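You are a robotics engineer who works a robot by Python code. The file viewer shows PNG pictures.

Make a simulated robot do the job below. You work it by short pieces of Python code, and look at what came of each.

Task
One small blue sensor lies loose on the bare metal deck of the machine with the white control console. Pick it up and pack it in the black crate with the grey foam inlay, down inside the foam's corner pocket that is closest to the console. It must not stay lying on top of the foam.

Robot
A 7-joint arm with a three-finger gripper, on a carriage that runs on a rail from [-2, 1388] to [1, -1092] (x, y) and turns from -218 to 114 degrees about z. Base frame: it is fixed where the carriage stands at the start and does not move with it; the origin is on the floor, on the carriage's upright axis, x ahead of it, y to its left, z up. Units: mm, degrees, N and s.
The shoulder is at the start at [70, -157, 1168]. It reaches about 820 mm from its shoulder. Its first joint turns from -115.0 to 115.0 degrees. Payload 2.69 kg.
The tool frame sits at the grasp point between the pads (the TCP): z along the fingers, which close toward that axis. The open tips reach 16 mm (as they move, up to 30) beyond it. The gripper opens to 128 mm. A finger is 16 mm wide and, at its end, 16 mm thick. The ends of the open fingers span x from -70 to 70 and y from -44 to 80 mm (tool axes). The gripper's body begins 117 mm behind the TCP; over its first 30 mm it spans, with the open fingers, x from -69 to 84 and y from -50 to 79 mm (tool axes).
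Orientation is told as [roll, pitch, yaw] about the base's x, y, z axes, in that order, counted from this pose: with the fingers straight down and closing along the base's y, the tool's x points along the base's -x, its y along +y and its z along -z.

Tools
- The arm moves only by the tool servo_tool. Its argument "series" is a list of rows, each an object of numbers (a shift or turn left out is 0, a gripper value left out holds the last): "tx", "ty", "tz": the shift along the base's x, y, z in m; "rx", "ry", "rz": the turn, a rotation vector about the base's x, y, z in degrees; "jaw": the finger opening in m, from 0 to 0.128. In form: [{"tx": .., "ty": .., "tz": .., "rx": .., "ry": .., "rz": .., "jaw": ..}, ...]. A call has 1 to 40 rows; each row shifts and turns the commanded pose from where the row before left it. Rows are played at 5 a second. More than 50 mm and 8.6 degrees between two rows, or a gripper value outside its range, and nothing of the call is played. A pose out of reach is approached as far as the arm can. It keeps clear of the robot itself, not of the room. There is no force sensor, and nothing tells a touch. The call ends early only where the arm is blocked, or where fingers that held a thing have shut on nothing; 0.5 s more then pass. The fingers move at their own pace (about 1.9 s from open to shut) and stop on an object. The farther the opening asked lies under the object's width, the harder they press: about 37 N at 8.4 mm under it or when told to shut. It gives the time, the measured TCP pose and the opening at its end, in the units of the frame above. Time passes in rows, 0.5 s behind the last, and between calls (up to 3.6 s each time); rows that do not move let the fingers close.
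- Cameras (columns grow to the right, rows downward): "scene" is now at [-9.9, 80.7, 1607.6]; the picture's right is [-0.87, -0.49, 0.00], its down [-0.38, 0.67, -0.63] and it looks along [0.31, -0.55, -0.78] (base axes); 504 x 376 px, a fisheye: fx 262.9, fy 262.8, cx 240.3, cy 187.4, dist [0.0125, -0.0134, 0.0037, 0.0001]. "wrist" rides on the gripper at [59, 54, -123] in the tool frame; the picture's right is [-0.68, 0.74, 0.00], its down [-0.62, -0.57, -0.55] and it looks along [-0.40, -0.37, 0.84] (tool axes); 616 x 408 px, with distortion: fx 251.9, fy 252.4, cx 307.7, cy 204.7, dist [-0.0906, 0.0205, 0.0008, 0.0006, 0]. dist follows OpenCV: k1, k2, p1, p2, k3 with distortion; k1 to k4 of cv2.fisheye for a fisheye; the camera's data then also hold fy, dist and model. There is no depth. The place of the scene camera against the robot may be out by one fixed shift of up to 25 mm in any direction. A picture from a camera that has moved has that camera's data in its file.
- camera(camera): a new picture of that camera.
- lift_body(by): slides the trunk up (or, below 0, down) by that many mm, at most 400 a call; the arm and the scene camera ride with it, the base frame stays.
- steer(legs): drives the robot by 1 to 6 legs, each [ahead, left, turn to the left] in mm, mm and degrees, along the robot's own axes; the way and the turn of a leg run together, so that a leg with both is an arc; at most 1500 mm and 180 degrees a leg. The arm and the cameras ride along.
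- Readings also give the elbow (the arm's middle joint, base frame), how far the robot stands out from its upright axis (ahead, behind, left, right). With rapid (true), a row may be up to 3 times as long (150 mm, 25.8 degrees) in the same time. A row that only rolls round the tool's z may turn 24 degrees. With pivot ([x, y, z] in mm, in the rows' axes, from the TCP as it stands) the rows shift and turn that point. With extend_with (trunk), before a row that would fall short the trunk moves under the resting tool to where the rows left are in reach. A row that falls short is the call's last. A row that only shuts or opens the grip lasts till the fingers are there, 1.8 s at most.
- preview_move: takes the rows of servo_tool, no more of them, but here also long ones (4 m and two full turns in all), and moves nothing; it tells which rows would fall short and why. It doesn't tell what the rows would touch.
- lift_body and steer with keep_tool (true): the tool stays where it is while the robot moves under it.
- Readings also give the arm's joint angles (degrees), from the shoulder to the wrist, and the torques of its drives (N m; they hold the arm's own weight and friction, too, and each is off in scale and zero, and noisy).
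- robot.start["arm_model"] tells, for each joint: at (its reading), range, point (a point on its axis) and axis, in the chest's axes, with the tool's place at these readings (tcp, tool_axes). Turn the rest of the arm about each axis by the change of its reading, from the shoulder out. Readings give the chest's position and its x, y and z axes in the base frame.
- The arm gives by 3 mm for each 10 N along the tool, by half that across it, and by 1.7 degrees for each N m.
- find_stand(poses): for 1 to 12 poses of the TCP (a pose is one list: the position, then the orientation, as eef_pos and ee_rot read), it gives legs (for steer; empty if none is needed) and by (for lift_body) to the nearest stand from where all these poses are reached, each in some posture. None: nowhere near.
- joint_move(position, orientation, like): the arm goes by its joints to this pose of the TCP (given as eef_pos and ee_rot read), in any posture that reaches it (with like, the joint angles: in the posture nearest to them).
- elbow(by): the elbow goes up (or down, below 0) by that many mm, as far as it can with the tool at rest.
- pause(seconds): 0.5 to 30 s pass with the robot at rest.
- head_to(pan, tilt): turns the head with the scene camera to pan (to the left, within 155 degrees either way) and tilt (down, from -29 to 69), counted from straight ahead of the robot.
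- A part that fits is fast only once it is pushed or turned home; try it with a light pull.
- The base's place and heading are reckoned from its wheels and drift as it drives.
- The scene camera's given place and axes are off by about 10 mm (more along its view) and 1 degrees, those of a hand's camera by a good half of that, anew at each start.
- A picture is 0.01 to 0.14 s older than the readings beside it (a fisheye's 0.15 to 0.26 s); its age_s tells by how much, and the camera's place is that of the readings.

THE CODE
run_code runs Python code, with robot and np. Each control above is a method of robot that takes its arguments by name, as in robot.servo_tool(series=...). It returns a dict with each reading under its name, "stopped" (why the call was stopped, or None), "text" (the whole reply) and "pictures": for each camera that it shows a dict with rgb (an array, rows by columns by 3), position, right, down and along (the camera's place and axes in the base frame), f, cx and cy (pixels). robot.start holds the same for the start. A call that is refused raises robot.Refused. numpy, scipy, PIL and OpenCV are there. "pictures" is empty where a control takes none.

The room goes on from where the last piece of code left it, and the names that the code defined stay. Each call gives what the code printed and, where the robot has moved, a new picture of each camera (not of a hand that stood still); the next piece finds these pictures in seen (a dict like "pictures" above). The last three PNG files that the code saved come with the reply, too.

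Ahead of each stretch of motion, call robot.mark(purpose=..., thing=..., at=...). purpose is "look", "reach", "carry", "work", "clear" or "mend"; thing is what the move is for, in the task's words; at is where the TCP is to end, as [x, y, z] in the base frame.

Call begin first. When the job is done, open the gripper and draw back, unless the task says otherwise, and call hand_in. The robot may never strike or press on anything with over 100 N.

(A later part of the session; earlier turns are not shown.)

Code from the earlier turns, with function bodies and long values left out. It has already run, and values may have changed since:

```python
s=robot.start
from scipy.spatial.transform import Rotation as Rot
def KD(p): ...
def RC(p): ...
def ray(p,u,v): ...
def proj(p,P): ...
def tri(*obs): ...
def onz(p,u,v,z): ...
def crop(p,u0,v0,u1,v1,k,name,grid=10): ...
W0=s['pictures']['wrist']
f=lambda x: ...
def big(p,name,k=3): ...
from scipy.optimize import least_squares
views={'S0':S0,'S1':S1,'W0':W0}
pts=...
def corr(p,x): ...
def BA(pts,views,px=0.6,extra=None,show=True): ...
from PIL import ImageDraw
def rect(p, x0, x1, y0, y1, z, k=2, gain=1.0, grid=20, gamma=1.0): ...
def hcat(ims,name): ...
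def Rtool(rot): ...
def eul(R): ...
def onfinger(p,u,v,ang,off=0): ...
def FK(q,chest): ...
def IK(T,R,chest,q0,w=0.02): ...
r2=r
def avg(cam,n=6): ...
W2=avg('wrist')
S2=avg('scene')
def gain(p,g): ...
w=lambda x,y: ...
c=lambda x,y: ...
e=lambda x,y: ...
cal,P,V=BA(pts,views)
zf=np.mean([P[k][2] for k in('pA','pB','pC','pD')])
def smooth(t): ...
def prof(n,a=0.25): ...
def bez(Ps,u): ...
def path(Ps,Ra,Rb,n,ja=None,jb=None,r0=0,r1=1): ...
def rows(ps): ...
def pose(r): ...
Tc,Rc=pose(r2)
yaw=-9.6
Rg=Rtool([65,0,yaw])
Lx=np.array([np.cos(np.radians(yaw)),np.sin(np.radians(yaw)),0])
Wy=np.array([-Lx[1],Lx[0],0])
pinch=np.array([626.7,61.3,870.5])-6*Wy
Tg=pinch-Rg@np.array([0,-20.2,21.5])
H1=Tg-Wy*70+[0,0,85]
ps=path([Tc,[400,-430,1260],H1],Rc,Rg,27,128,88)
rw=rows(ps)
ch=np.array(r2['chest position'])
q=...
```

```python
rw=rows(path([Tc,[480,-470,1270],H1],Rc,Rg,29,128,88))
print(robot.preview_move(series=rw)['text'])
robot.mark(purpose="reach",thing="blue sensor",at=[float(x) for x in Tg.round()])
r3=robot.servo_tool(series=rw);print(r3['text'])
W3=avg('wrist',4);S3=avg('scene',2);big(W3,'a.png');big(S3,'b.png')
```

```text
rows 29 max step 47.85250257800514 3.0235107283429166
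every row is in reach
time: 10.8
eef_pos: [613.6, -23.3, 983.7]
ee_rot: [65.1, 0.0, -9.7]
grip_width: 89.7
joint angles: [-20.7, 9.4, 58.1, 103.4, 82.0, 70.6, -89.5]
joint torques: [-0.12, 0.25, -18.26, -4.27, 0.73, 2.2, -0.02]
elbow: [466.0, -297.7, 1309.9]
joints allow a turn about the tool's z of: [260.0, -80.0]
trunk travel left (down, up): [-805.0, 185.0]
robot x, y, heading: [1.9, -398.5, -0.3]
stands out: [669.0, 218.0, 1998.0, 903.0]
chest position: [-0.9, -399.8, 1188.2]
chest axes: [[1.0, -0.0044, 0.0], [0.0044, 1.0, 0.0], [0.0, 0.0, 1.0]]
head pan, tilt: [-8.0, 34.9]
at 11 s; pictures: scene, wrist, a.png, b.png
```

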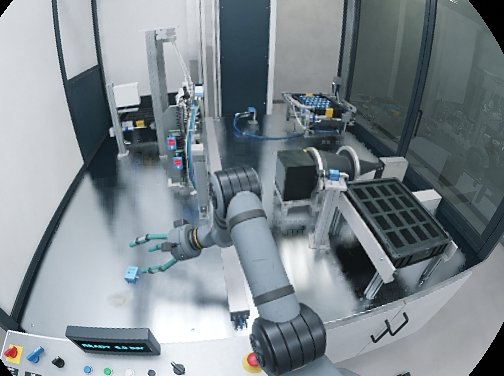

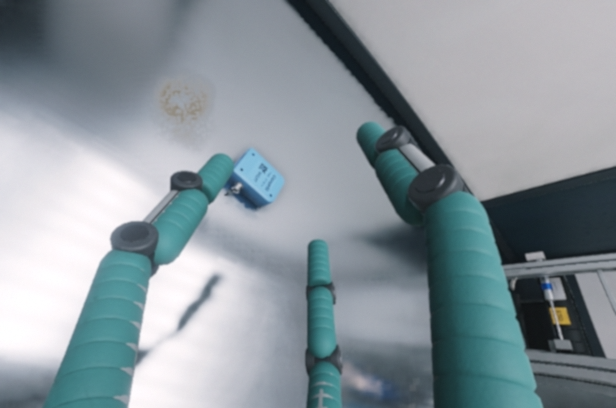

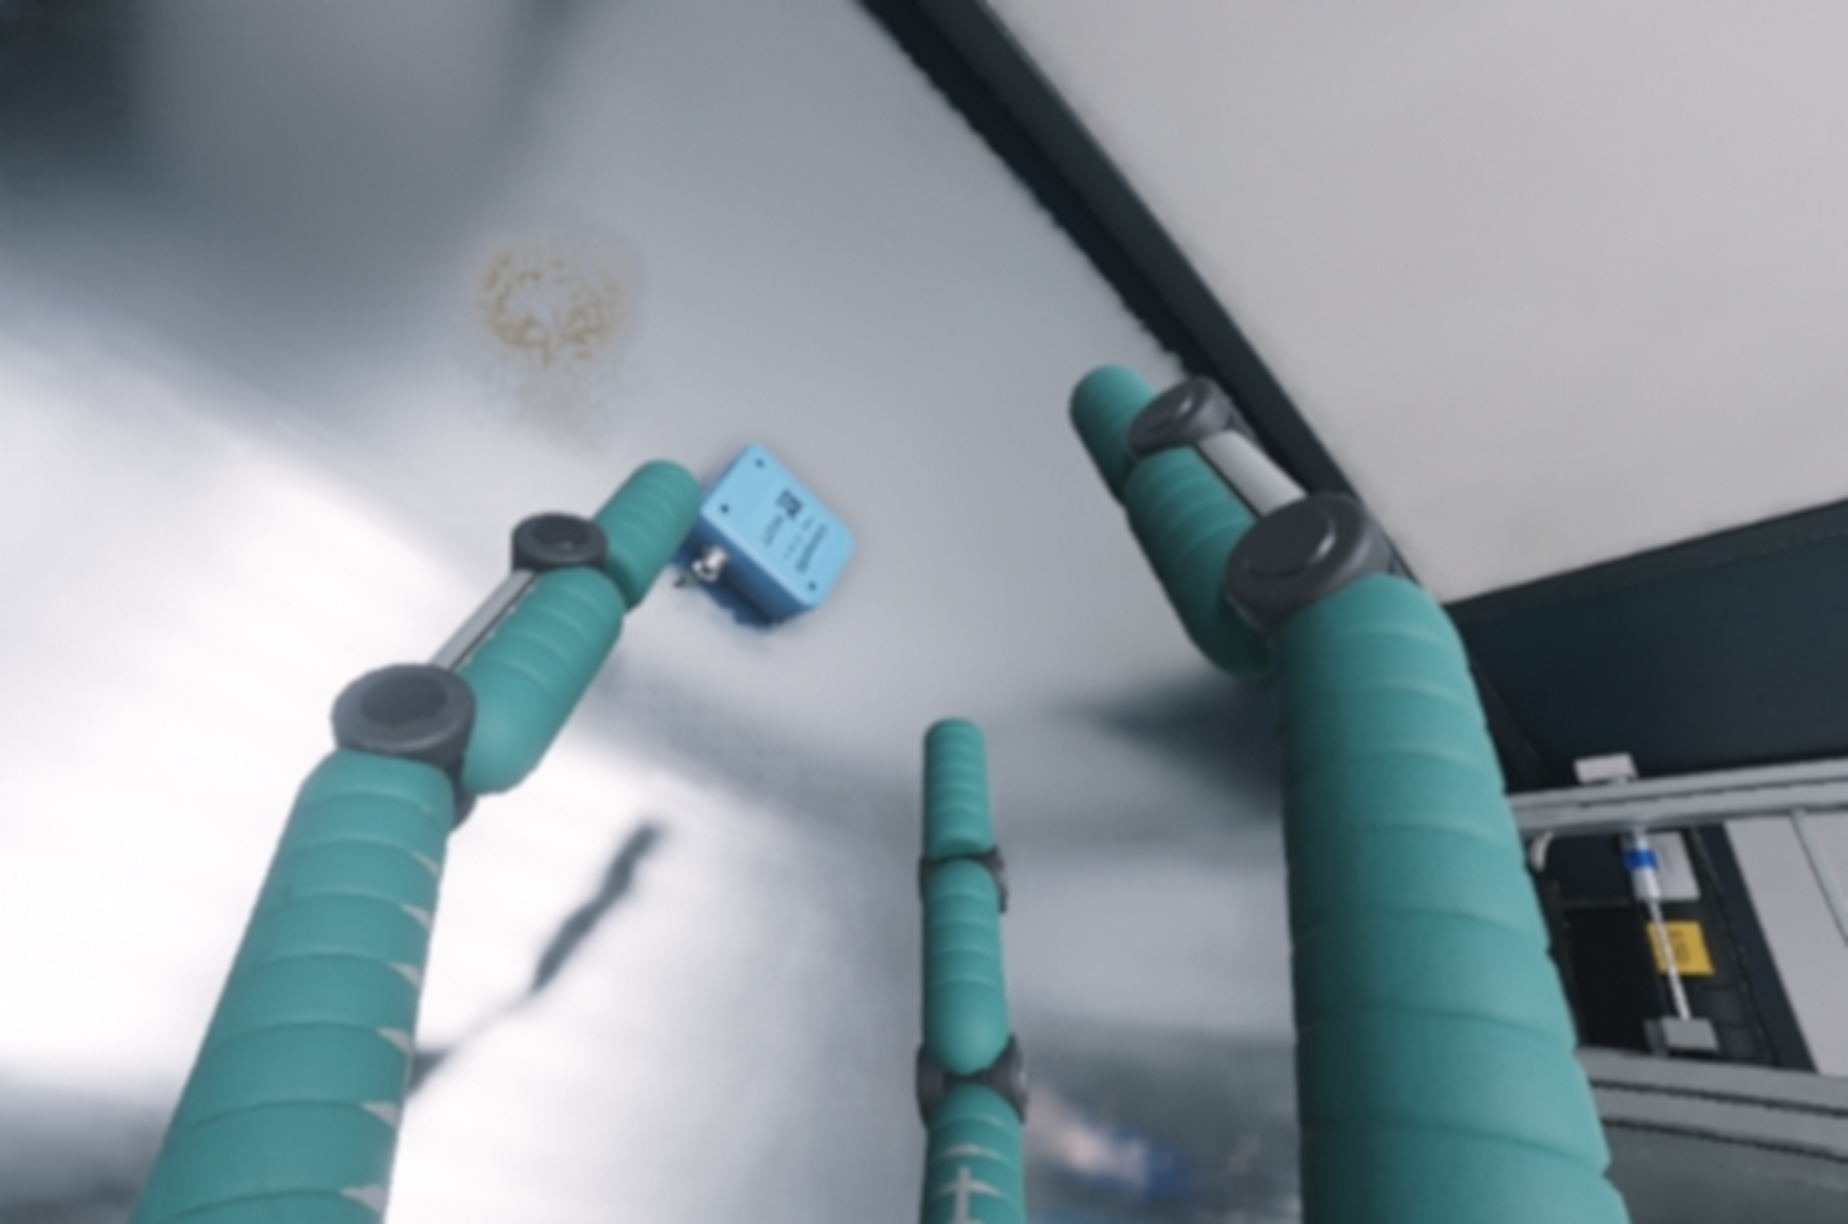

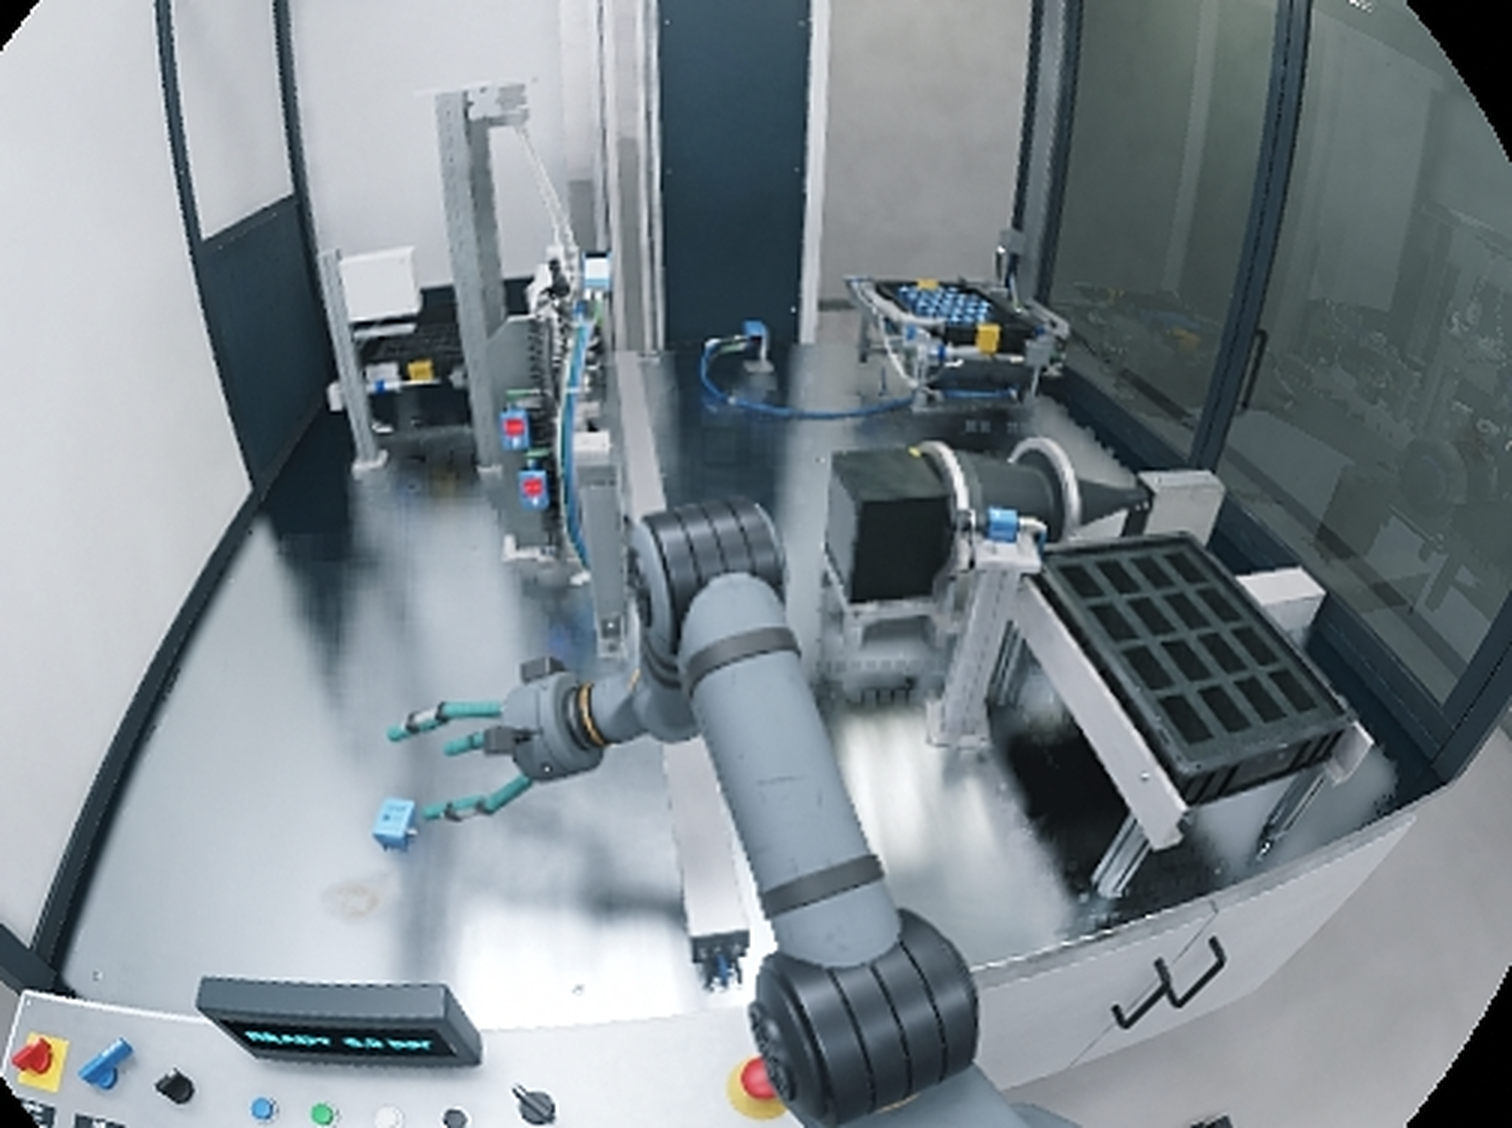

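```python
crop(W3,190,135,300,225,10,'a.png')
crop(S3,115,210,215,295,10,'b.png')
# fingertip spheres: fit a cone to the silhouette of each tip
def totool(p,r):
    T,R=pose(r);q=dict(p);q['position']=R.T@(p['position']-T)
    for k in('right','down','along'):q[k]=R.T@p[k]
    return q
from scipy.ndimage import map_coordinates
def tipfit(p,c0,dirn,rad):
    im=p.get('f32',p['rgb']).astype(float); red=im[...,0]
    c0=np.array(c0,float); a0=np.arctan2(dirn[1],dirn[0]); E=[]
    for a in np.linspace(-1.4,1.4,29)+a0:
        t=np.linspace(rad*.5,rad*1.5,60); xy=c0+np.outer(t,[np.cos(a),np.sin(a)])
        v=map_coordinates(red,[xy[:,1],xy[:,0]],order=3); g=np.gradient(v); E.append(xy[np.argmax(g)])
    D=np.array([ray(p,*x)[1] for x in E])
    def res(x):
        d=ray(p,x[0],x[1])[1]; return (np.arccos(D@d)-x[2])*250
    o=least_squares(res,[*c0,rad/250],loss='soft_l1',f_scale=.3)
    return o.x[:2].round(2),round(8/np.sin(o.x[2]),1),round(float(np.std(o.fun)),2)
tips={}
tips['W2']={90:tipfit(W2,(406,119),(-.8,-.6),17),330:tipfit(W2,(184,164),(.7,-.7),14),210:tipfit(W2,(322.5,277),(0,-1),11)}
tips['W3']={90:tipfit(W3,(370.5,135.5),(-.55,-.8),14),330:tipfit(W3,(220.5,166),(.6,-.8),13),210:tipfit(W3,(318,249.5),(0,-1),10)}
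print(tips)
for k,(p,r) in {'W2':(W2,r2),'W3':(W3,r3)}.items():
    q=totool(p,r);print(k,q['position'].round(1),q['along'].round(4),q['right'].round(4))
    for a,(uv,d,_) in tips[k].items():
        o,dd=ray(q,*uv);X=o+dd*d;print(a,X.round(1),np.hypot(*X[:2]).round(1),onfinger(q,*uv,a))
```

```text
{'W2': {90: (array([403.94, 117.97]), np.float64(146.9), 0.31), 330: (array([182.35, 164.52]), np.float64(162.2), 0.11), 210: (array([315.96, 293.67]), np.float64(89.2), 2.58)}, 'W3': {90: (array([369.23, 135.12]), np.float64(163.0), 0.15), 330: (array([220.29, 167.1 ]), np.float64(155.5), 1.27), 210: (array([317.43, 249.26]), np.float64(195.8), 0.18)}}
W2 [  58.6   53.7 -123.7] [-0.4052 -0.3699  0.8361] [-0.6772  0.7358 -0.0027]
90 [-0.4 69.  10. ] 69.0 (np.float64(68.9), np.float64(9.1), np.float64(145.9))
330 [ 64.5 -39.7   8.8] 75.7 (np.float64(74.2), np.float64(5.3), np.float64(157.8))
210 [  4.3   7.7 -69.9] 8.8 (np.float64(17.3), np.float64(-50.8), np.float64(120.8))
W3 [  59.6   53.5 -123.7] [-0.4041 -0.3686  0.8372] [-0.6762  0.7366 -0.0021]
90 [-1.3 49.2 27.4] 49.2 (np.float64(49.3), np.float64(24.0), np.float64(159.4))
330 [ 49.  -25.2   9.9] 55.1 (np.float64(56.2), np.float64(14.8), np.float64(161.1))
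210 [-44.3 -31.4  18.9] 54.3 (np.float64(23.0), np.float64(-14.5), np.float64(149.9))
at 11 s; pictures: a.png, b.png
```

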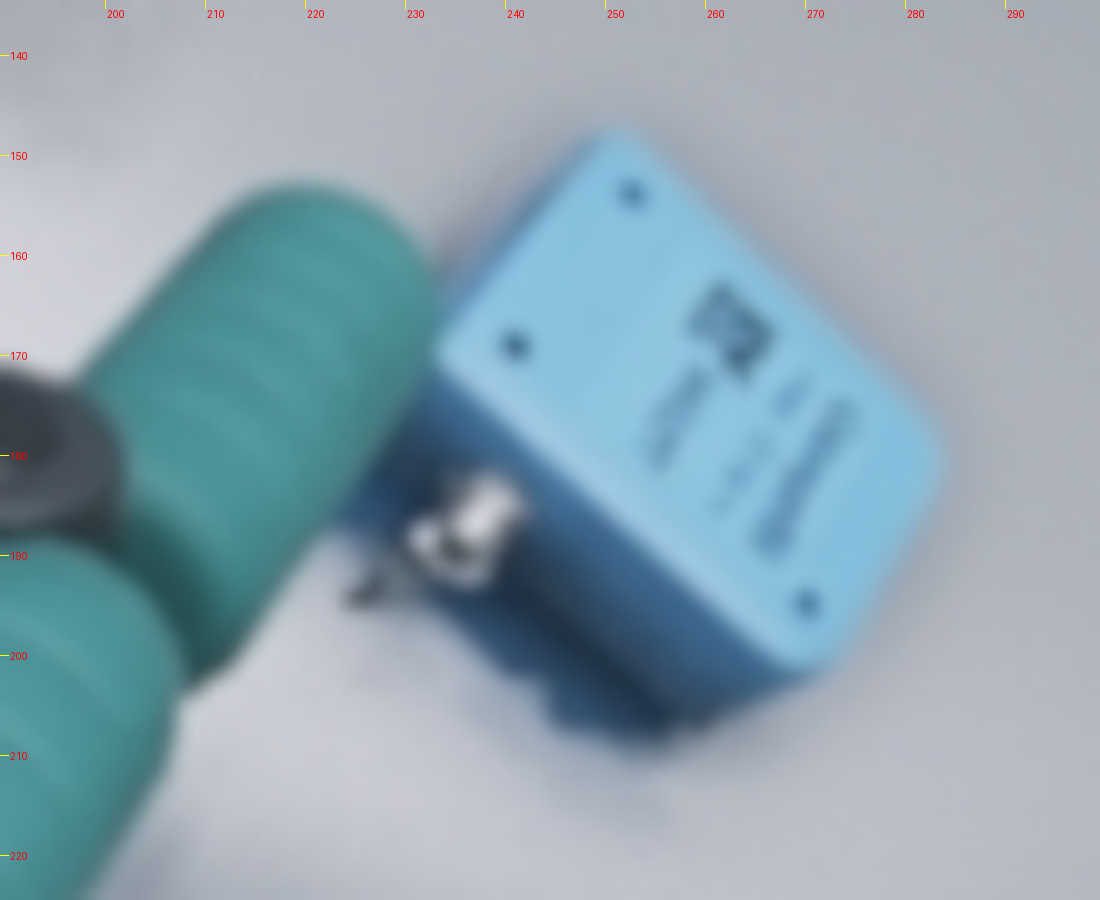

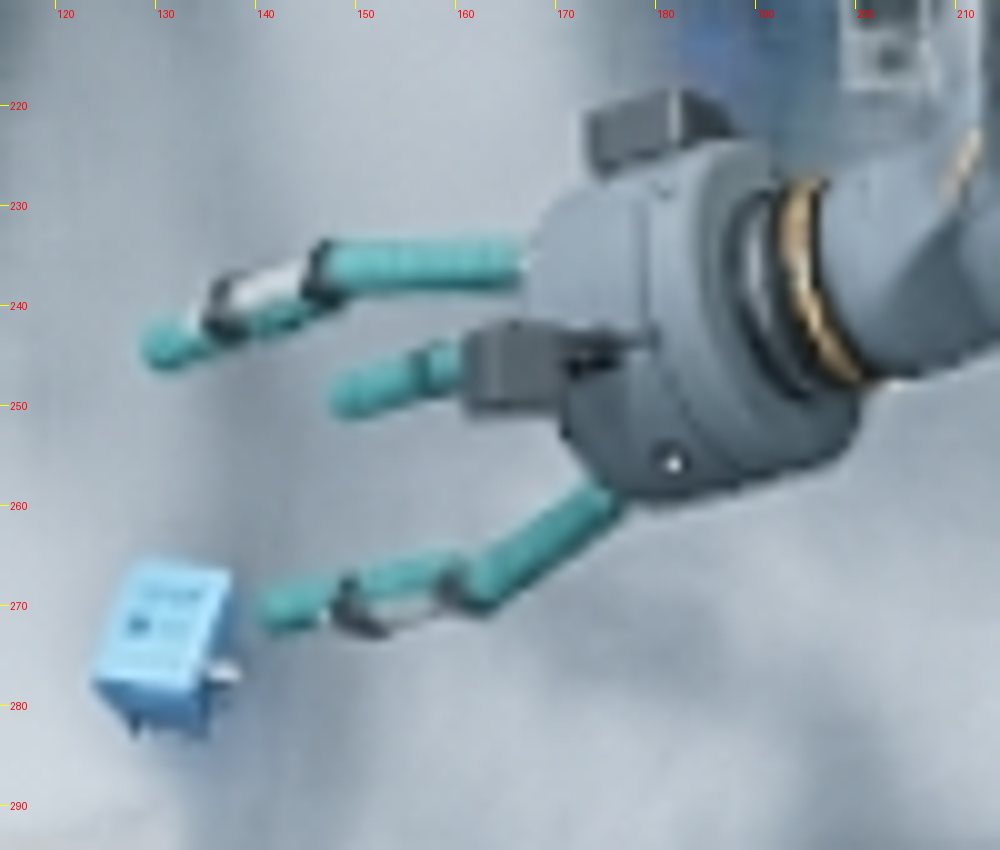

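```python
def tipfit(p,c0,dirn,rad,arange=(-1.4,1.4)):
    im=p.get('f32',p['rgb']).astype(float)
    c0=np.array(c0,float); a0=np.arctan2(dirn[1],dirn[0])
    for it in range(2):
        E=[]
        for a in np.linspace(*arange,29)+a0:
            t=np.linspace(rad*.6,rad*1.4,80); xy=c0+np.outer(t,[np.cos(a),np.sin(a)])
            v=np.stack([map_coordinates(im[...,k],[xy[:,1],xy[:,0]],order=3) for k in range(3)],1); g=np.linalg.norm(np.gradient(v,axis=0),axis=1); E.append(xy[np.argmax(g)])
        D=np.array([ray(p,*x)[1] for x in E])
        def res(x):
            d=ray(p,x[0],x[1])[1]; return (np.arccos(D@d)-x[2])*250
        o=least_squares(res,[*c0,rad/250],loss='soft_l1',f_scale=.3); c0=o.x[:2]
    return o.x[:2].round(2),round(8/np.sin(o.x[2]),1),round(float(np.std(o.fun)),2)
tips['W2']={90:tipfit(W2,(404,118),(-.8,-.6),15),330:tipfit(W2,(183,164),(.7,-.7),14),210:tipfit(W0,(322.5,277),(0,-1),10.5)}
tips['W3']={90:tipfit(W3,(369.5,135.5),(-.55,-.8),13),330:tipfit(W3,(220.5,166),(.6,-.8),13,(-1.5,.8)),210:tipfit(W3,(318,249.5),(0,-1),10)}
print(tips)
qs=[totool(W0,s),totool(W2,r2),totool(W3,r3)]
WT={**W3}
for k in('position','right','down','along'):WT[k]=np.mean([q[k] for q in qs],0)
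def tipP(a,r,z): return np.array([r*np.cos(np.radians(a)),r*np.sin(np.radians(a)),z])
views.update(W3=W3)
a=lambda x,y:(190+x/10-.5,135+y/10-.5)
pts['mark']['W3']=a(730,328);pts['s_nr']['W3']=a(425,355);pts['s_nl']['W3']=a(622,112);pts['s_fl']['W3']=a(972,445);pts['s_fr']['W3']=a(812,695)
pts['stain']={'W3':(f(548),f(303)),'S0':(f(277),f(803)),'S1':(f(702),f(876)),'S2':(f(355),f(900)),'W0':(f(1787),f(212))}
S3tips={90:(130.8,244.3),210:(149.5,249.5),330:(142.2,270.7)}
def mkextra(z3):
    def extra(x,P,V):
        wt=corr(WT,x);r=[]
        for k,rr,z in(('W2',72,8),('W3',52.85,z3)):
            for ang,(uv,d,_) in tips[k].items():
                X=tipP(ang,rr,z); r+=list((proj(wt,X)[0]-uv)/0.8); r.append((np.linalg.norm(X-wt['position'])-d)/6)
        T,R=pose(r3);sc=corr(S3,x)
        for ang,uv in S3tips.items(): r+=list((proj(sc,T+R@tipP(ang,52.85,z3))[0]-uv)/0.6)
        zs=[P[k][2]-P['mark'][2] for k in('s_nr','s_nl','s_fl','s_fr')]; r+=[z/.4 for z in zs]
        r+=[(P[k][2]-P['screw1'][2])/1. for k in('screw2','stain')]
        r+=[(P[k][2]-P['pA'][2])/.5 for k in('pB','pC','pD','pfar','pright')]
        extra.last=np.array(r);return extra.last
    return extra
for z3 in(17,19,21):
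    ex=mkextra(z3);cal,P,V=BA(pts,views,extra=ex,show=(z3==19));print(z3,cal.round(2),(ex.last**2).sum(),ex.last.round(1))
```

```text
{'W2': {90: (array([403.77, 117.78]), np.float64(148.6), 0.09), 330: (array([182.48, 164.44]), np.float64(163.5), 0.11), 210: (array([322.29, 277.3 ]), np.float64(183.7), 0.23)}, 'W3': {90: (array([369.13, 135.04]), np.float64(164.7), 0.14), 330: (array([220.45, 166.61]), np.float64(160.7), 0.88), 210: (array([317.43, 249.29]), np.float64(194.3), 0.19)}}
17 [ -0.66   0.66   0.25  -3.49   5.07  -3.39  -1.52  -0.9  -18.6   -0.1
  -0.24  -0.66   4.79  -0.9    0.8 ] 23.317623315979468 [ 0.1 -0.2 -0.9 -0.2 -0.  -0.4  0.2 -2.1  2.7  1.   1.1 -2.3 -1.2  0.2
  0.5  0.   0.3 -0.3  0.   0.2 -0.3 -0.2  0.3 -0.3 -0.2  0.  -0.1 -0.
  0.3 -0.5 -0.1 -0.2  0.2  0.   0. ]
cal [ -0.67   0.63   0.26  -3.05   5.28  -3.13  -1.63   0.24 -18.56  -0.07
  -0.18  -0.66   4.61  -1.33   1.35] 
sd [0.13 0.1  0.07 2.64 5.06 4.81 1.68 2.2  6.86 0.11 0.06 0.06 0.27 0.39
 0.52] cost 42.995908119962294
mark [626.2  71.9 872.2] [0.9 1.2 1.3] {'S0': 0.5, 'S1': 0.4, 'W0': 0.4, 'S2': 0.3, 'W3': 0.4}
sidescrew [ 426.8 -733.6 1035.6] [3.9 5.1 5. ] {'S0': 0.5, 'S1': 0.6, 'W0': 0.4, 'S2': 0.3}
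railtop [ 372.9 -753.4 1045.5] [3.7 5.7 5.4] {'S0': 0.5, 'S1': 0.4, 'W0': 0.3, 'S2': 0.4}
railbot [ 368.6 -739.6  982.5] [4.  6.3 6.2] {'S0': 0.1, 'S1': 0.4, 'W0': 0.2}
estop [ 259.6 -312.7  925.2] [1.4 1.1 3.1] {'S0': 0.2, 'S1': 0.4, 'W0': 0.6, 'S2': 0.5}
screw1 [ 400.4 -152.6  852.5] [1.3 1.2 1.5] {'S0': 0.2, 'S1': 0.7, 'W0': 0.6, 'S2': 0.5}
screw2 [ 400.6 -453.5  852.8] [1.3 1.1 1.5] {'S0': 0.3, 'S1': 0.6, 'W0': 0.1, 'S2': 0.3, 'W2': 0.2}
ccorner [ 344.  -389.5  889.4] [2.4 1.6 4.4] {'S0': 1.0, 'S1': 0.9, 'W0': 0.1}
pA [ 440.2 -794.  1054.6] [1.5 1.1 1.5] {'W2': 0.0, 'S2': 0.3, 'W0': 0.2}
pB [ 441.6 -832.4 1054.5] [1.6 1.2 1.5] {'W2': 0.2, 'S2': 0.6, 'W0': 0.5}
pC [ 510.4 -832.9 1054.4] [1.8 1.3 1.5] {'W2': 0.5, 'S2': 0.5, 'W0': 0.4}
pD [ 509.  -793.8 1054.7] [1.8 1.3 1.5] {'W2': 0.5, 'S2': 0.1, 'W0': 0.7}
pfar [  763.  -1018.4  1054.6] [3.3 3.5 1.6] {'S0': 0.4, 'S1': 0.2, 'W0': 0.4, 'S2': 0.3}
pright [  442.1 -1013.7  1054.6] [2.2 3.1 1.6] {'S1': 0.3, 'W0': 0.4, 'S2': 0.5}
s_nr [596.4  46.7 872.1] [0.7 1.1 1.3] {'S0': 0.2, 'S1': 0.3, 'W0': 0.5, 'S2': 0.4, 'W3': 0.2}
s_nl [604.4  87.6 872.2] [0.8 1.3 1.3] {'S0': 0.1, 'S1': 0.6, 'W0': 0.4, 'S2': 0.3, 'W3': 0.4}
s_fl [659.   78.4 872.2] [1.  1.3 1.3] {'S0': 0.4, 'S1': 0.3, 'W0': 0.8, 'S2': 0.6, 'W3': 0.3}
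s_fr [650.3  37.3 872.2] [1.  1.1 1.3] {'S0': 0.2, 'S1': 0.8, 'W0': 0.1, 'S2': 0.2, 'W3': 0.4}
disp [ 334.4  -60.8 1017.5] [1.3 1.2 1.9] {'S0': 1.2, 'S1': 0.5, 'W0': 0.7, 'S2': 0.6}
hole1 [ 402.5 -775.2 1067.3] [1.8 1.2 2.1] {'W2': 0.2, 'W0': 0.4, 'S2': 0.2}
hole2 [ 417.9 -758.7 1067.9] [1.8 1.2 2. ] {'W2': 0.3, 'W0': 0.5, 'S2': 0.1}
slot [ 448.9 -758.2 1067.8] [2.  1.2 2.1] {'W2': 0.2, 'W0': 0.4, 'S2': 0.3}
duct1 [ 421.5 -274.4  907.4] [2.9 2.1 4.7] {'S2': 0.2, 'S1': 0.6, 'S0': 0.4}
duct2 [ 419.  -328.4  909.3] [2.9 2.4 4.8] {'S2': 0.2, 'S1': 0.2, 'S0': 0.3}
postsens [ 714.3 -666.  1162.7] [4.9 3.4 3. ] {'S2': 0.4, 'S1': 0.1, 'S0': 0.8, 'W0': 0.1}
stain [522.  100.5 852. ] [0.7 1.3 1.4] {'W3': 0.7, 'S0': 1.1, 'S1': 1.4, 'S2': 0.9, 'W0': 0.5}
19 [ -0.67   0.63   0.26  -3.05   5.28  -3.13  -1.63   0.24 -18.56  -0.07
  -0.18  -0.66   4.61  -1.33   1.35] 19.288606563774696 [ 0.6  0.7 -1.  -0.8  0.9 -0.5  0.2 -1.   2.6  0.4  0.5 -2.1 -0.4 -0.6
  0.6 -0.1 -0.9 -0.1 -0.2  0.2 -0.5 -0.2  0.1 -0.3 -0.2  0.  -0.1 -0.
  0.3 -0.5 -0.1 -0.2  0.2  0.   0. ]
21 [ -0.67   0.61   0.27  -2.71   5.45  -2.92  -1.8    1.23 -18.51  -0.05
  -0.12  -0.66   4.47  -1.75   1.78] 29.87959924249013 [ 1.   1.5 -1.1 -1.4  1.7 -0.6  0.1 -0.   2.6 -0.2 -0.1 -1.9  0.4 -1.5
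  0.8 -0.2 -2.3  0.  -0.4  0.3 -0.8 -0.2 -0.2 -0.3 -0.2  0.  -0.1 -0.
  0.3 -0.5 -0.1 -0.2  0.2  0.   0. ]
at 11 s; pictures: none, as the robot has not moved
```

```python
pinch=np.array([627.5,62.5,864.])-6*Wy
Tg=pinch-Rg@np.array([0,-20.4,21.3]);print(Tg)
H2=Tg-Wy*10+[0,0,20]
Tc,Rc=pose(r3)
rw=rows(path([Tc,H2],Rc,Rg,6))
r4=robot.servo_tool(series=rw);print(r4['text'])
W4=avg('wrist',4);S4=avg('scene',2);crop(W4,205,110,345,270,7,'a.png')
```

```text
[624.71780645  46.050684   891.49044783]
rows 6 max step 20.15045871462001 0.03030457441337644
time: 12.5
eef_pos: [621.1, 33.9, 909.5]
ee_rot: [65.1, 0.0, -9.7]
grip_width: 89.7
joint angles: [-25.0, 7.4, 73.3, 87.8, 88.9, 68.0, -88.8]
joint torques: [-0.48, -0.01, -19.22, -5.11, 0.71, 2.2, 0.05]
elbow: [476.4, -248.5, 1239.2]
joints allow a turn about the tool's z of: [260.0, -130.0]
trunk travel left (down, up): [-805.0, 185.0]
robot x, y, heading: [1.9, -398.5, -0.3]
stands out: [678.0, 218.0, 1998.0, 903.0]
chest position: [-1.1, -399.9, 1188.2]
chest axes: [[1.0, -0.0044, 0.0001], [0.0044, 1.0, 0.0001], [-0.0001, -0.0001, 1.0]]
head pan, tilt: [-8.0, 34.9]
at 12 s; pictures: scene, wrist, a.png
```

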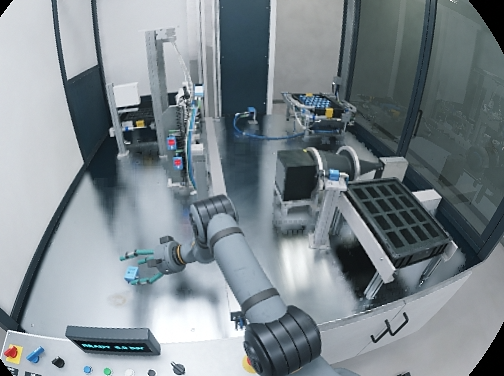

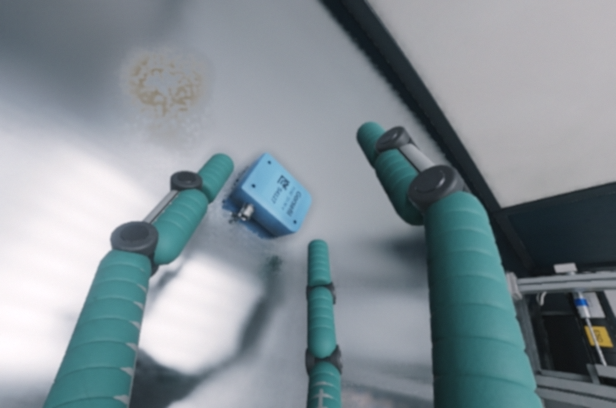

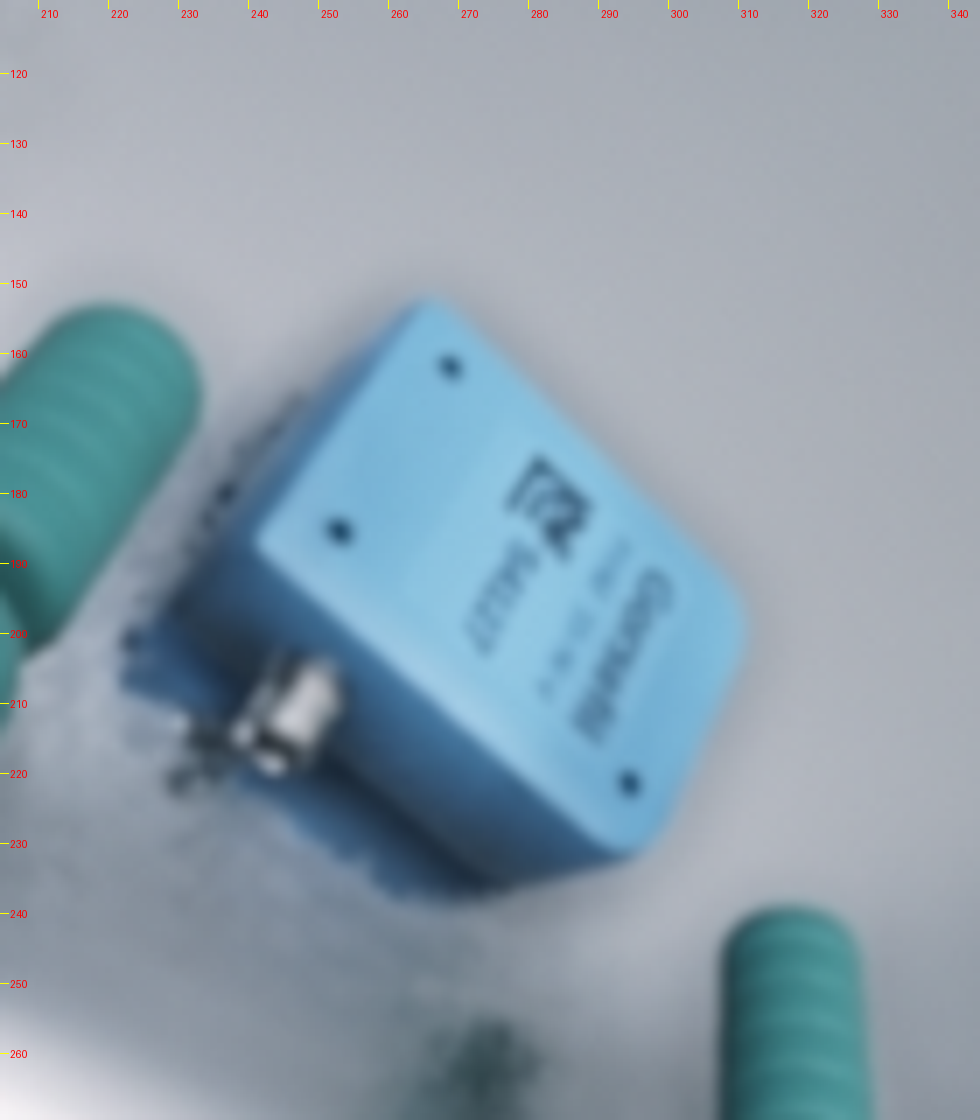

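```python
b=lambda x,y:(205+x/7-.5,110+y/7-.5)
views['W4']=W4
pts['h1']={'W3':a(631,193),'W4':b(450,367)};pts['h2']={'W3':a(515,345),'W4':b(339,531)};pts['h3']={'W3':a(806,604),'W4':b(629,783)}
pts['mark']['W4']=b(549,502)
tips['W3'][330]=tipfit(W4,(220.5,166),(.6,-.8),13);print(tips['W3'][330])
cal,P,V=BA(pts,views,extra=mkextra(18.7),show=False);print(cal.round(2))
for k in('h1','h2','h3','mark','stain','screw1','pA','pB','pC','pD','slot'):print(k,P[k].round(1), tri(*[(V[v],*pts[k][v]) for v in('W3','W4')]) if 'W4' in pts[k] else '')
zt=np.mean([P[k][2] for k in('h1','h2','h3','mark')])
def drawbox(p,C,Rb,dims,u0,v0,u1,v1,k,name,more=()):
    im=crop(p,u0,v0,u1,v1,k,name);d=ImageDraw.Draw(im)
    import itertools
    cs=list(itertools.product((-.5,.5),repeat=3))
    uv=(proj(p,[C+Rb@(np.array(c_)*dims) for c_ in cs])-[u0,v0]+.5)*k
    for i in range(8):
        for j in range(i):
            if sum(x!=y for x,y in zip(cs[i],cs[j]))==1:d.line([tuple(uv[i]),tuple(uv[j])],fill=(255,0,0))
    for poly in more:
        uv=(proj(p,poly)-[u0,v0]+.5)*k; d.line([tuple(x) for x in uv]+[tuple(uv[0])],fill=(255,255,0))
    im.save(name)
Rs=np.stack([Lx,Wy,[0,0,1]],1)
drawbox(V['W4'],np.array([627.5,62.5,zt-10]),Rs,np.array([54,40,20]),205,135,330,260,8,'a.png')
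hcat([rect(V[k],580,680,15,105,zt,8,1.0,10) for k in('W3','W4')],'b.png')
```

```text
(array([220.39, 165.89]), np.float64(167.8), 0.08)
[ -0.69   0.63   0.29  -2.77   5.32  -2.89  -1.52   0.61 -18.43   0.02
  -0.18  -0.65   4.63  -0.94   1.31]
h1 [610.4  83.5 868.5] (array([610.2,  82.9, 869. ]), [0.5, 0.5])
h2 [606.9  59.7 864.7] (array([606.8,  59.4, 865. ]), [0.4, 0.4])
h3 [647.8  49.8 868.5] (array([647.6,  49.5, 868.7]), [0.5, 0.5])
mark [625.9  72.8 872. ] (array([626.9,  74.9, 869.5]), [0.5, 0.5])
stain [521.9 100.9 851.8] 
screw1 [ 400.2 -152.2  852.3] 
pA [ 440.2 -793.9 1053.9] 
pB [ 441.5 -832.3 1053.9] 
pC [ 510.3 -832.8 1053.8] 
pD [ 508.9 -793.7 1054. ] 
slot [ 448.8 -758.  1067.3]
at 12 s; pictures: a.png, b.png
```

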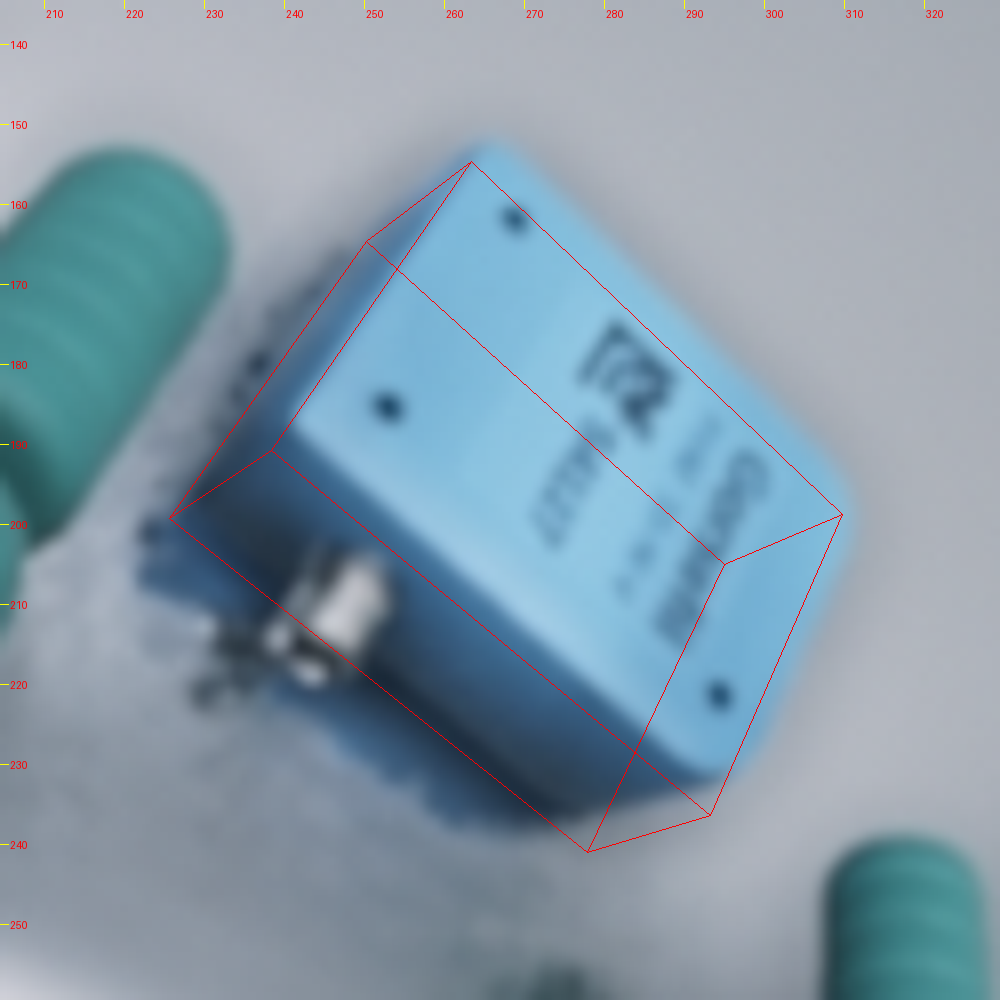

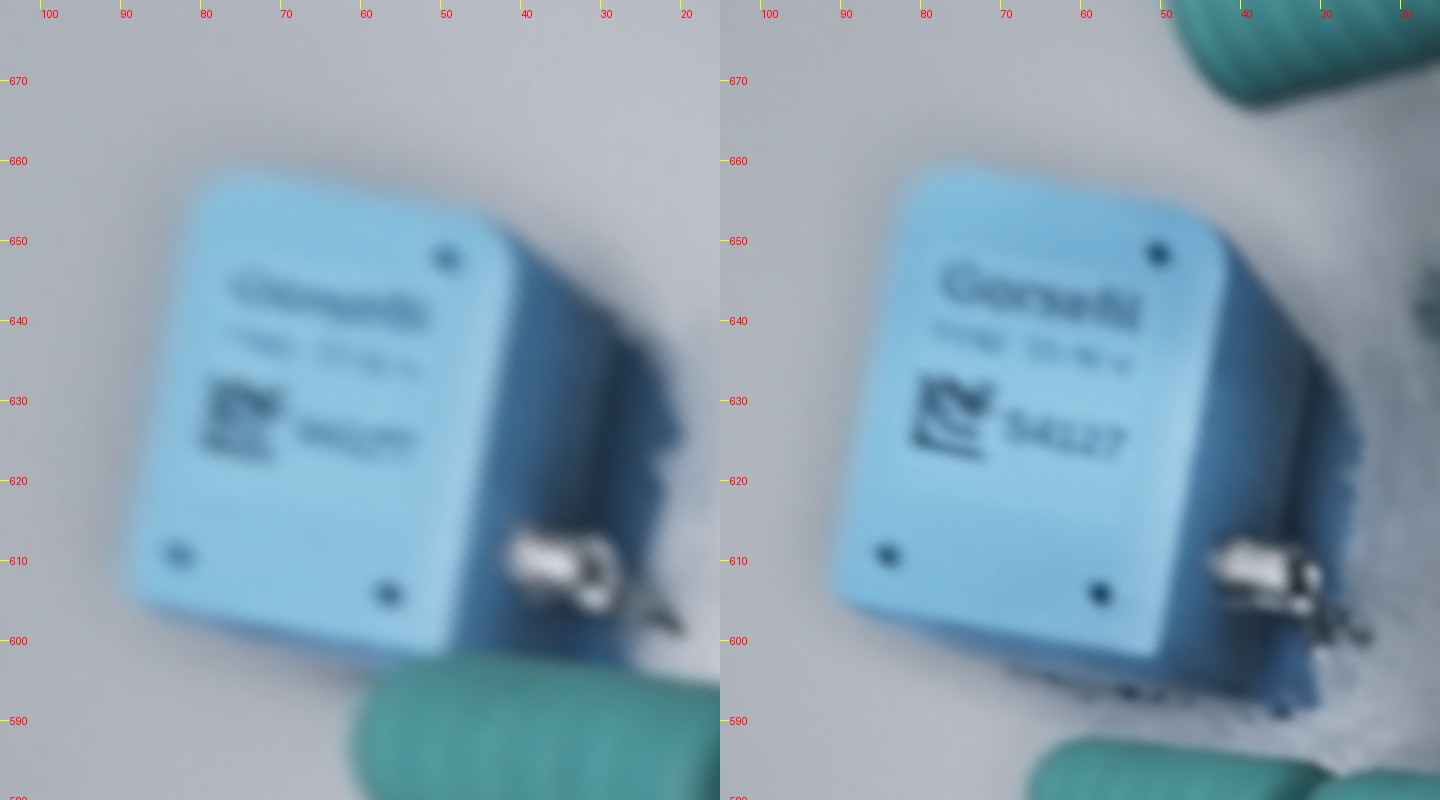

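```python
Tc,Rc=pose(r4); Tcam=W4['position']-Rc@WT['position'];print(Tc,Tcam)
pinch=np.array([627.7,64.3,862.3])-6*Wy
Tg=pinch-Rg@np.array([0,-20.4,21.3]);print(Tg)
T_=(Tc+2*Tcam)/3
rw=rows(path([T_,Tg],Rg,Rg,4,88,73))
rw+=[{'jaw':0.066},{'jaw':0.058},{},{}]
r5=robot.servo_tool(series=rw);print(r5['text'])
W5=avg('wrist',4);S5=avg('scene',2);crop(W5,205,130,345,270,7,'a.png');crop(S5,105,230,195,300,10,'b.png')
```

```text
[621.1  33.9 909.5] [621.14612642  35.60839168 911.34179161]
[624.91780645  47.850684   889.79044783]
rows 4 max step 8.278876466573916 0.0
time: 19.5
eef_pos: [626.1, 47.1, 889.0]
ee_rot: [65.1, 0.1, -9.6]
grip_width: 64.9
joint angles: [-25.4, 6.5, 78.3, 81.0, 89.3, 66.9, -86.5]
joint torques: [0.17, -0.05, -19.94, -5.41, 0.74, 2.53, 0.0]
elbow: [475.9, -240.5, 1211.5]
joints allow a turn about the tool's z of: [250.0, -90.0]
trunk travel left (down, up): [-805.0, 185.0]
robot x, y, heading: [1.9, -398.5, -0.3]
stands out: [676.0, 218.0, 1998.0, 903.0]
chest position: [-0.9, -399.8, 1188.2]
chest axes: [[1.0, -0.0044, 0.0], [0.0044, 1.0, 0.0], [0.0, 0.0, 1.0]]
head pan, tilt: [-8.0, 34.9]
at 21 s; pictures: scene, wrist, a.png, b.png
```

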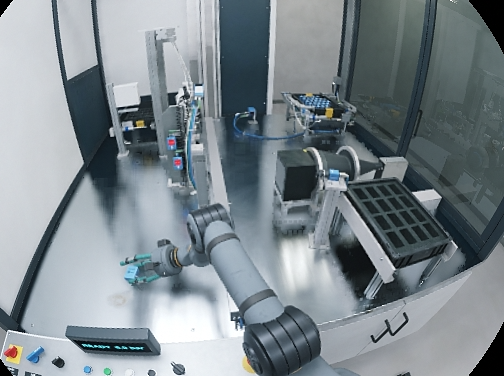

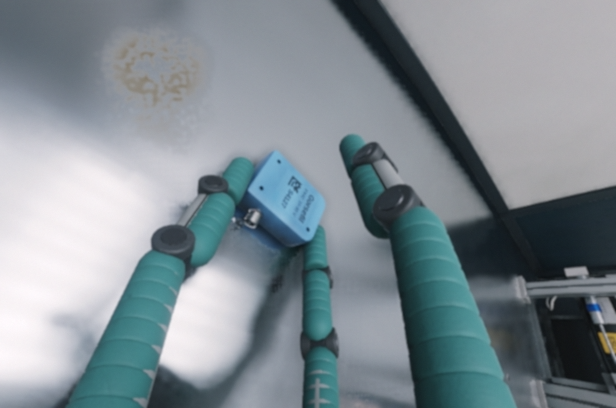

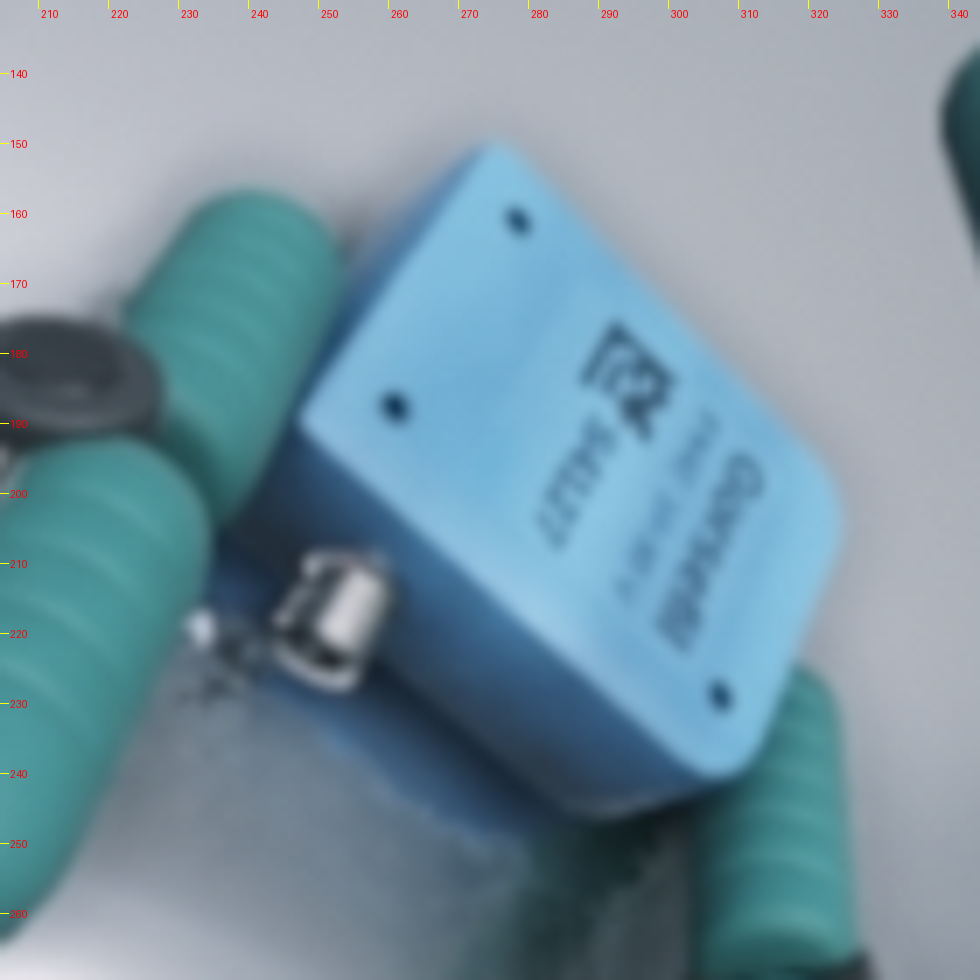

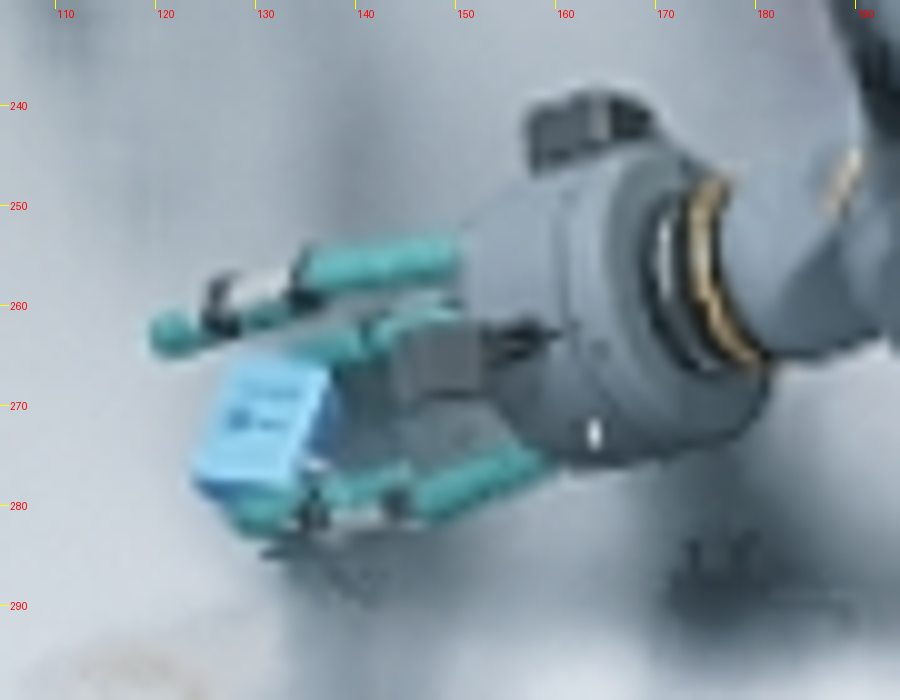

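```python
WTc=corr(WT,cal)
b5=lambda x,y:(205+x/7-.5,130+y/7-.5)
H5={'h1':b5(517,220),'h2':b5(395,407),'h3':b5(720,695)}
W5c=corr(W5,cal)
for k in H5: print(k,onz(W5c,*H5[k],871),onz(V['W4'],*pts[k]['W4'],871))
T5,R5=pose(r5);T5c=W5['position']-R5@WT['position'];print(T5,T5c)
hcat([rect(W5c,580,680,15,105,871,8,1.0,10)],'b.png')
Rp=Rtool([-20,0,180]);print(Rp.round(2))
def Rz(a):return Rot.from_euler('z',a,degrees=True).as_matrix()
def carry(Ps,Ra,Rb,phi,n,r0,r1):
    rv=Rot.from_matrix(Rb@Rz(-phi)@Ra.T).as_rotvec();out=[]
    for u in prof(n,.25):
        ur=np.clip((u-r0)/(r1-r0),0,1); ur=.5*ur+.5*smooth(ur)
        out.append((bez(Ps,u),Rot.from_rotvec(rv*ur).as_matrix()@Ra@Rz(phi*ur),None))
    return out
M=np.array([475,-588,1175.])
ps=carry([Tg,Tg+[0,-10,190],[490,-330,1200],M],Rg,Rp,180,28,.06,1)
rw=rows(ps);print(robot.preview_move(series=rw)['text'])
q=np.array(r5['joint angles']);ch=np.array(r5['chest position'])
for i,(T,R,_) in enumerate(ps):
    q,er=IK(T,R,ch,q);J=FK(q,ch)[2]
    low=min((T+R@x)[2] for x in [tipP(a_,40.5,21.3) for a_ in(90,210,330)]+[np.array([75,70,-120.])])
    if i%2==0:print(i,T.round(),round(low),q.round(),round(er,1),'el',J[3].round(),'wr',J[5].round())
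ch2=ch+[0,-250,0]
for T in([475,-838,1130],[475,-838,1075]):
    q,er=IK(np.array(T),Rp,ch2,q);J=FK(q,ch2)[2];print(q.round(),round(er,1),'el',J[3].round(),'wr',J[5].round())
```

```text
h1 [611.7  81.3 871. ] [609.5  81.8 871. ]
h2 [606.9  55.4 871. ] [604.7  55.7 871. ]
h3 [648.4  48.  871. ] [646.4  48.7 871. ]
[626.1  47.1 889. ] [626.83516966  48.26609335 888.83844677]
[[ 1.   -0.    0.  ]
 [-0.   -0.94  0.34]
 [ 0.   -0.34 -0.94]]
rows 28 max step 41.996155131059275 11.301307631563844
every row is in reach
0 [625.  48. 890.] 862 [-25.   7.  78.  81.  90.  67. -86.] 0.0 el [ 474. -239. 1214.] wr [ 583. -202. 1008.]
2 [625.  47. 898.] 870 [-25.   7.  76.  83.  89.  67. -86.] 0.0 el [ 473. -240. 1221.] wr [ 582. -203. 1016.]
4 [624.  43. 920.] 893 [-25.   7.  72.  87.  89.  67. -86.] 0.0 el [ 471. -244. 1244.] wr [ 581. -207. 1039.]
6 [619.  29. 956.] 925 [-24.   7.  64.  94.  86.  65. -76.] 0.0 el [ 463. -254. 1284.] wr [ 579. -218. 1082.]
8 [ 609.   -3. 1002.] 964 [-22.   7.  52. 102.  80.  62. -56.] 0.0 el [ 444. -277. 1338.] wr [ 572. -242. 1143.]
10 [ 594.  -50. 1044.] 1001 [-19.   7.  40. 109.  70.  59. -29.] 0.0 el [ 415. -308. 1386.] wr [ 562. -278. 1204.]
12 [ 576. -109. 1081.] 1037 [-15.   8.  29. 113.  55.  61.   3.] 0.0 el [ 378. -341. 1423.] wr [ 549. -322. 1262.]
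14 [ 556. -177. 1113.] 1071 [-11.  11.  19. 114.  38.  67.  33.] 0.0 el [ 341. -371. 1448.] wr [ 535. -371. 1313.]
16 [ 535. -252. 1139.] 1104 [ -6.  15.  12. 112.  22.  77.  57.] 0.0 el [ 310. -396. 1461.] wr [ 520. -426. 1358.]
18 [ 516. -331. 1159.] 1128 [ -1.  18.   9. 108.   8.  89.  75.] 0.0 el [ 291. -419. 1467.] wr [ 505. -483. 1393.]
20 [ 499. -412. 1172.] 1137 [  5.  21.   8. 102.  -4.  99.  87.] 0.0 el [ 284. -445. 1467.] wr [ 492. -543. 1419.]
22 [ 485. -489. 1178.] 1143 [ 10.  23.  11.  95. -13. 106.  95.] 0.0 el [ 287. -475. 1464.] wr [ 482. -603. 1434.]
24 [ 478. -545. 1178.] 1143 [ 14.  24.  14.  90. -18. 110.  99.] 0.0 el [ 292. -503. 1458.] wr [ 477. -648. 1438.]
26 [ 476. -577. 1176.] 1142 [ 17.  24.  17.  86. -21. 111. 100.] 0.0 el [ 297. -521. 1453.] wr [ 475. -675. 1438.]
28 [ 475. -588. 1175.] 1141 [ 18.  24.  18.  84. -22. 112. 101.] 0.0 el [ 299. -528. 1451.] wr [ 475. -684. 1438.]
[ 15.  28.  20.  92. -16.  99. 103.] 0.0 el [ 306. -778. 1447.] wr [ 475. -934. 1393.]
[ 12.  32.  24.  99. -10.  85. 105.] 0.0 el [ 320. -785. 1436.] wr [ 475. -934. 1338.]
at 23 s; pictures: scene, wrist, b.png
```

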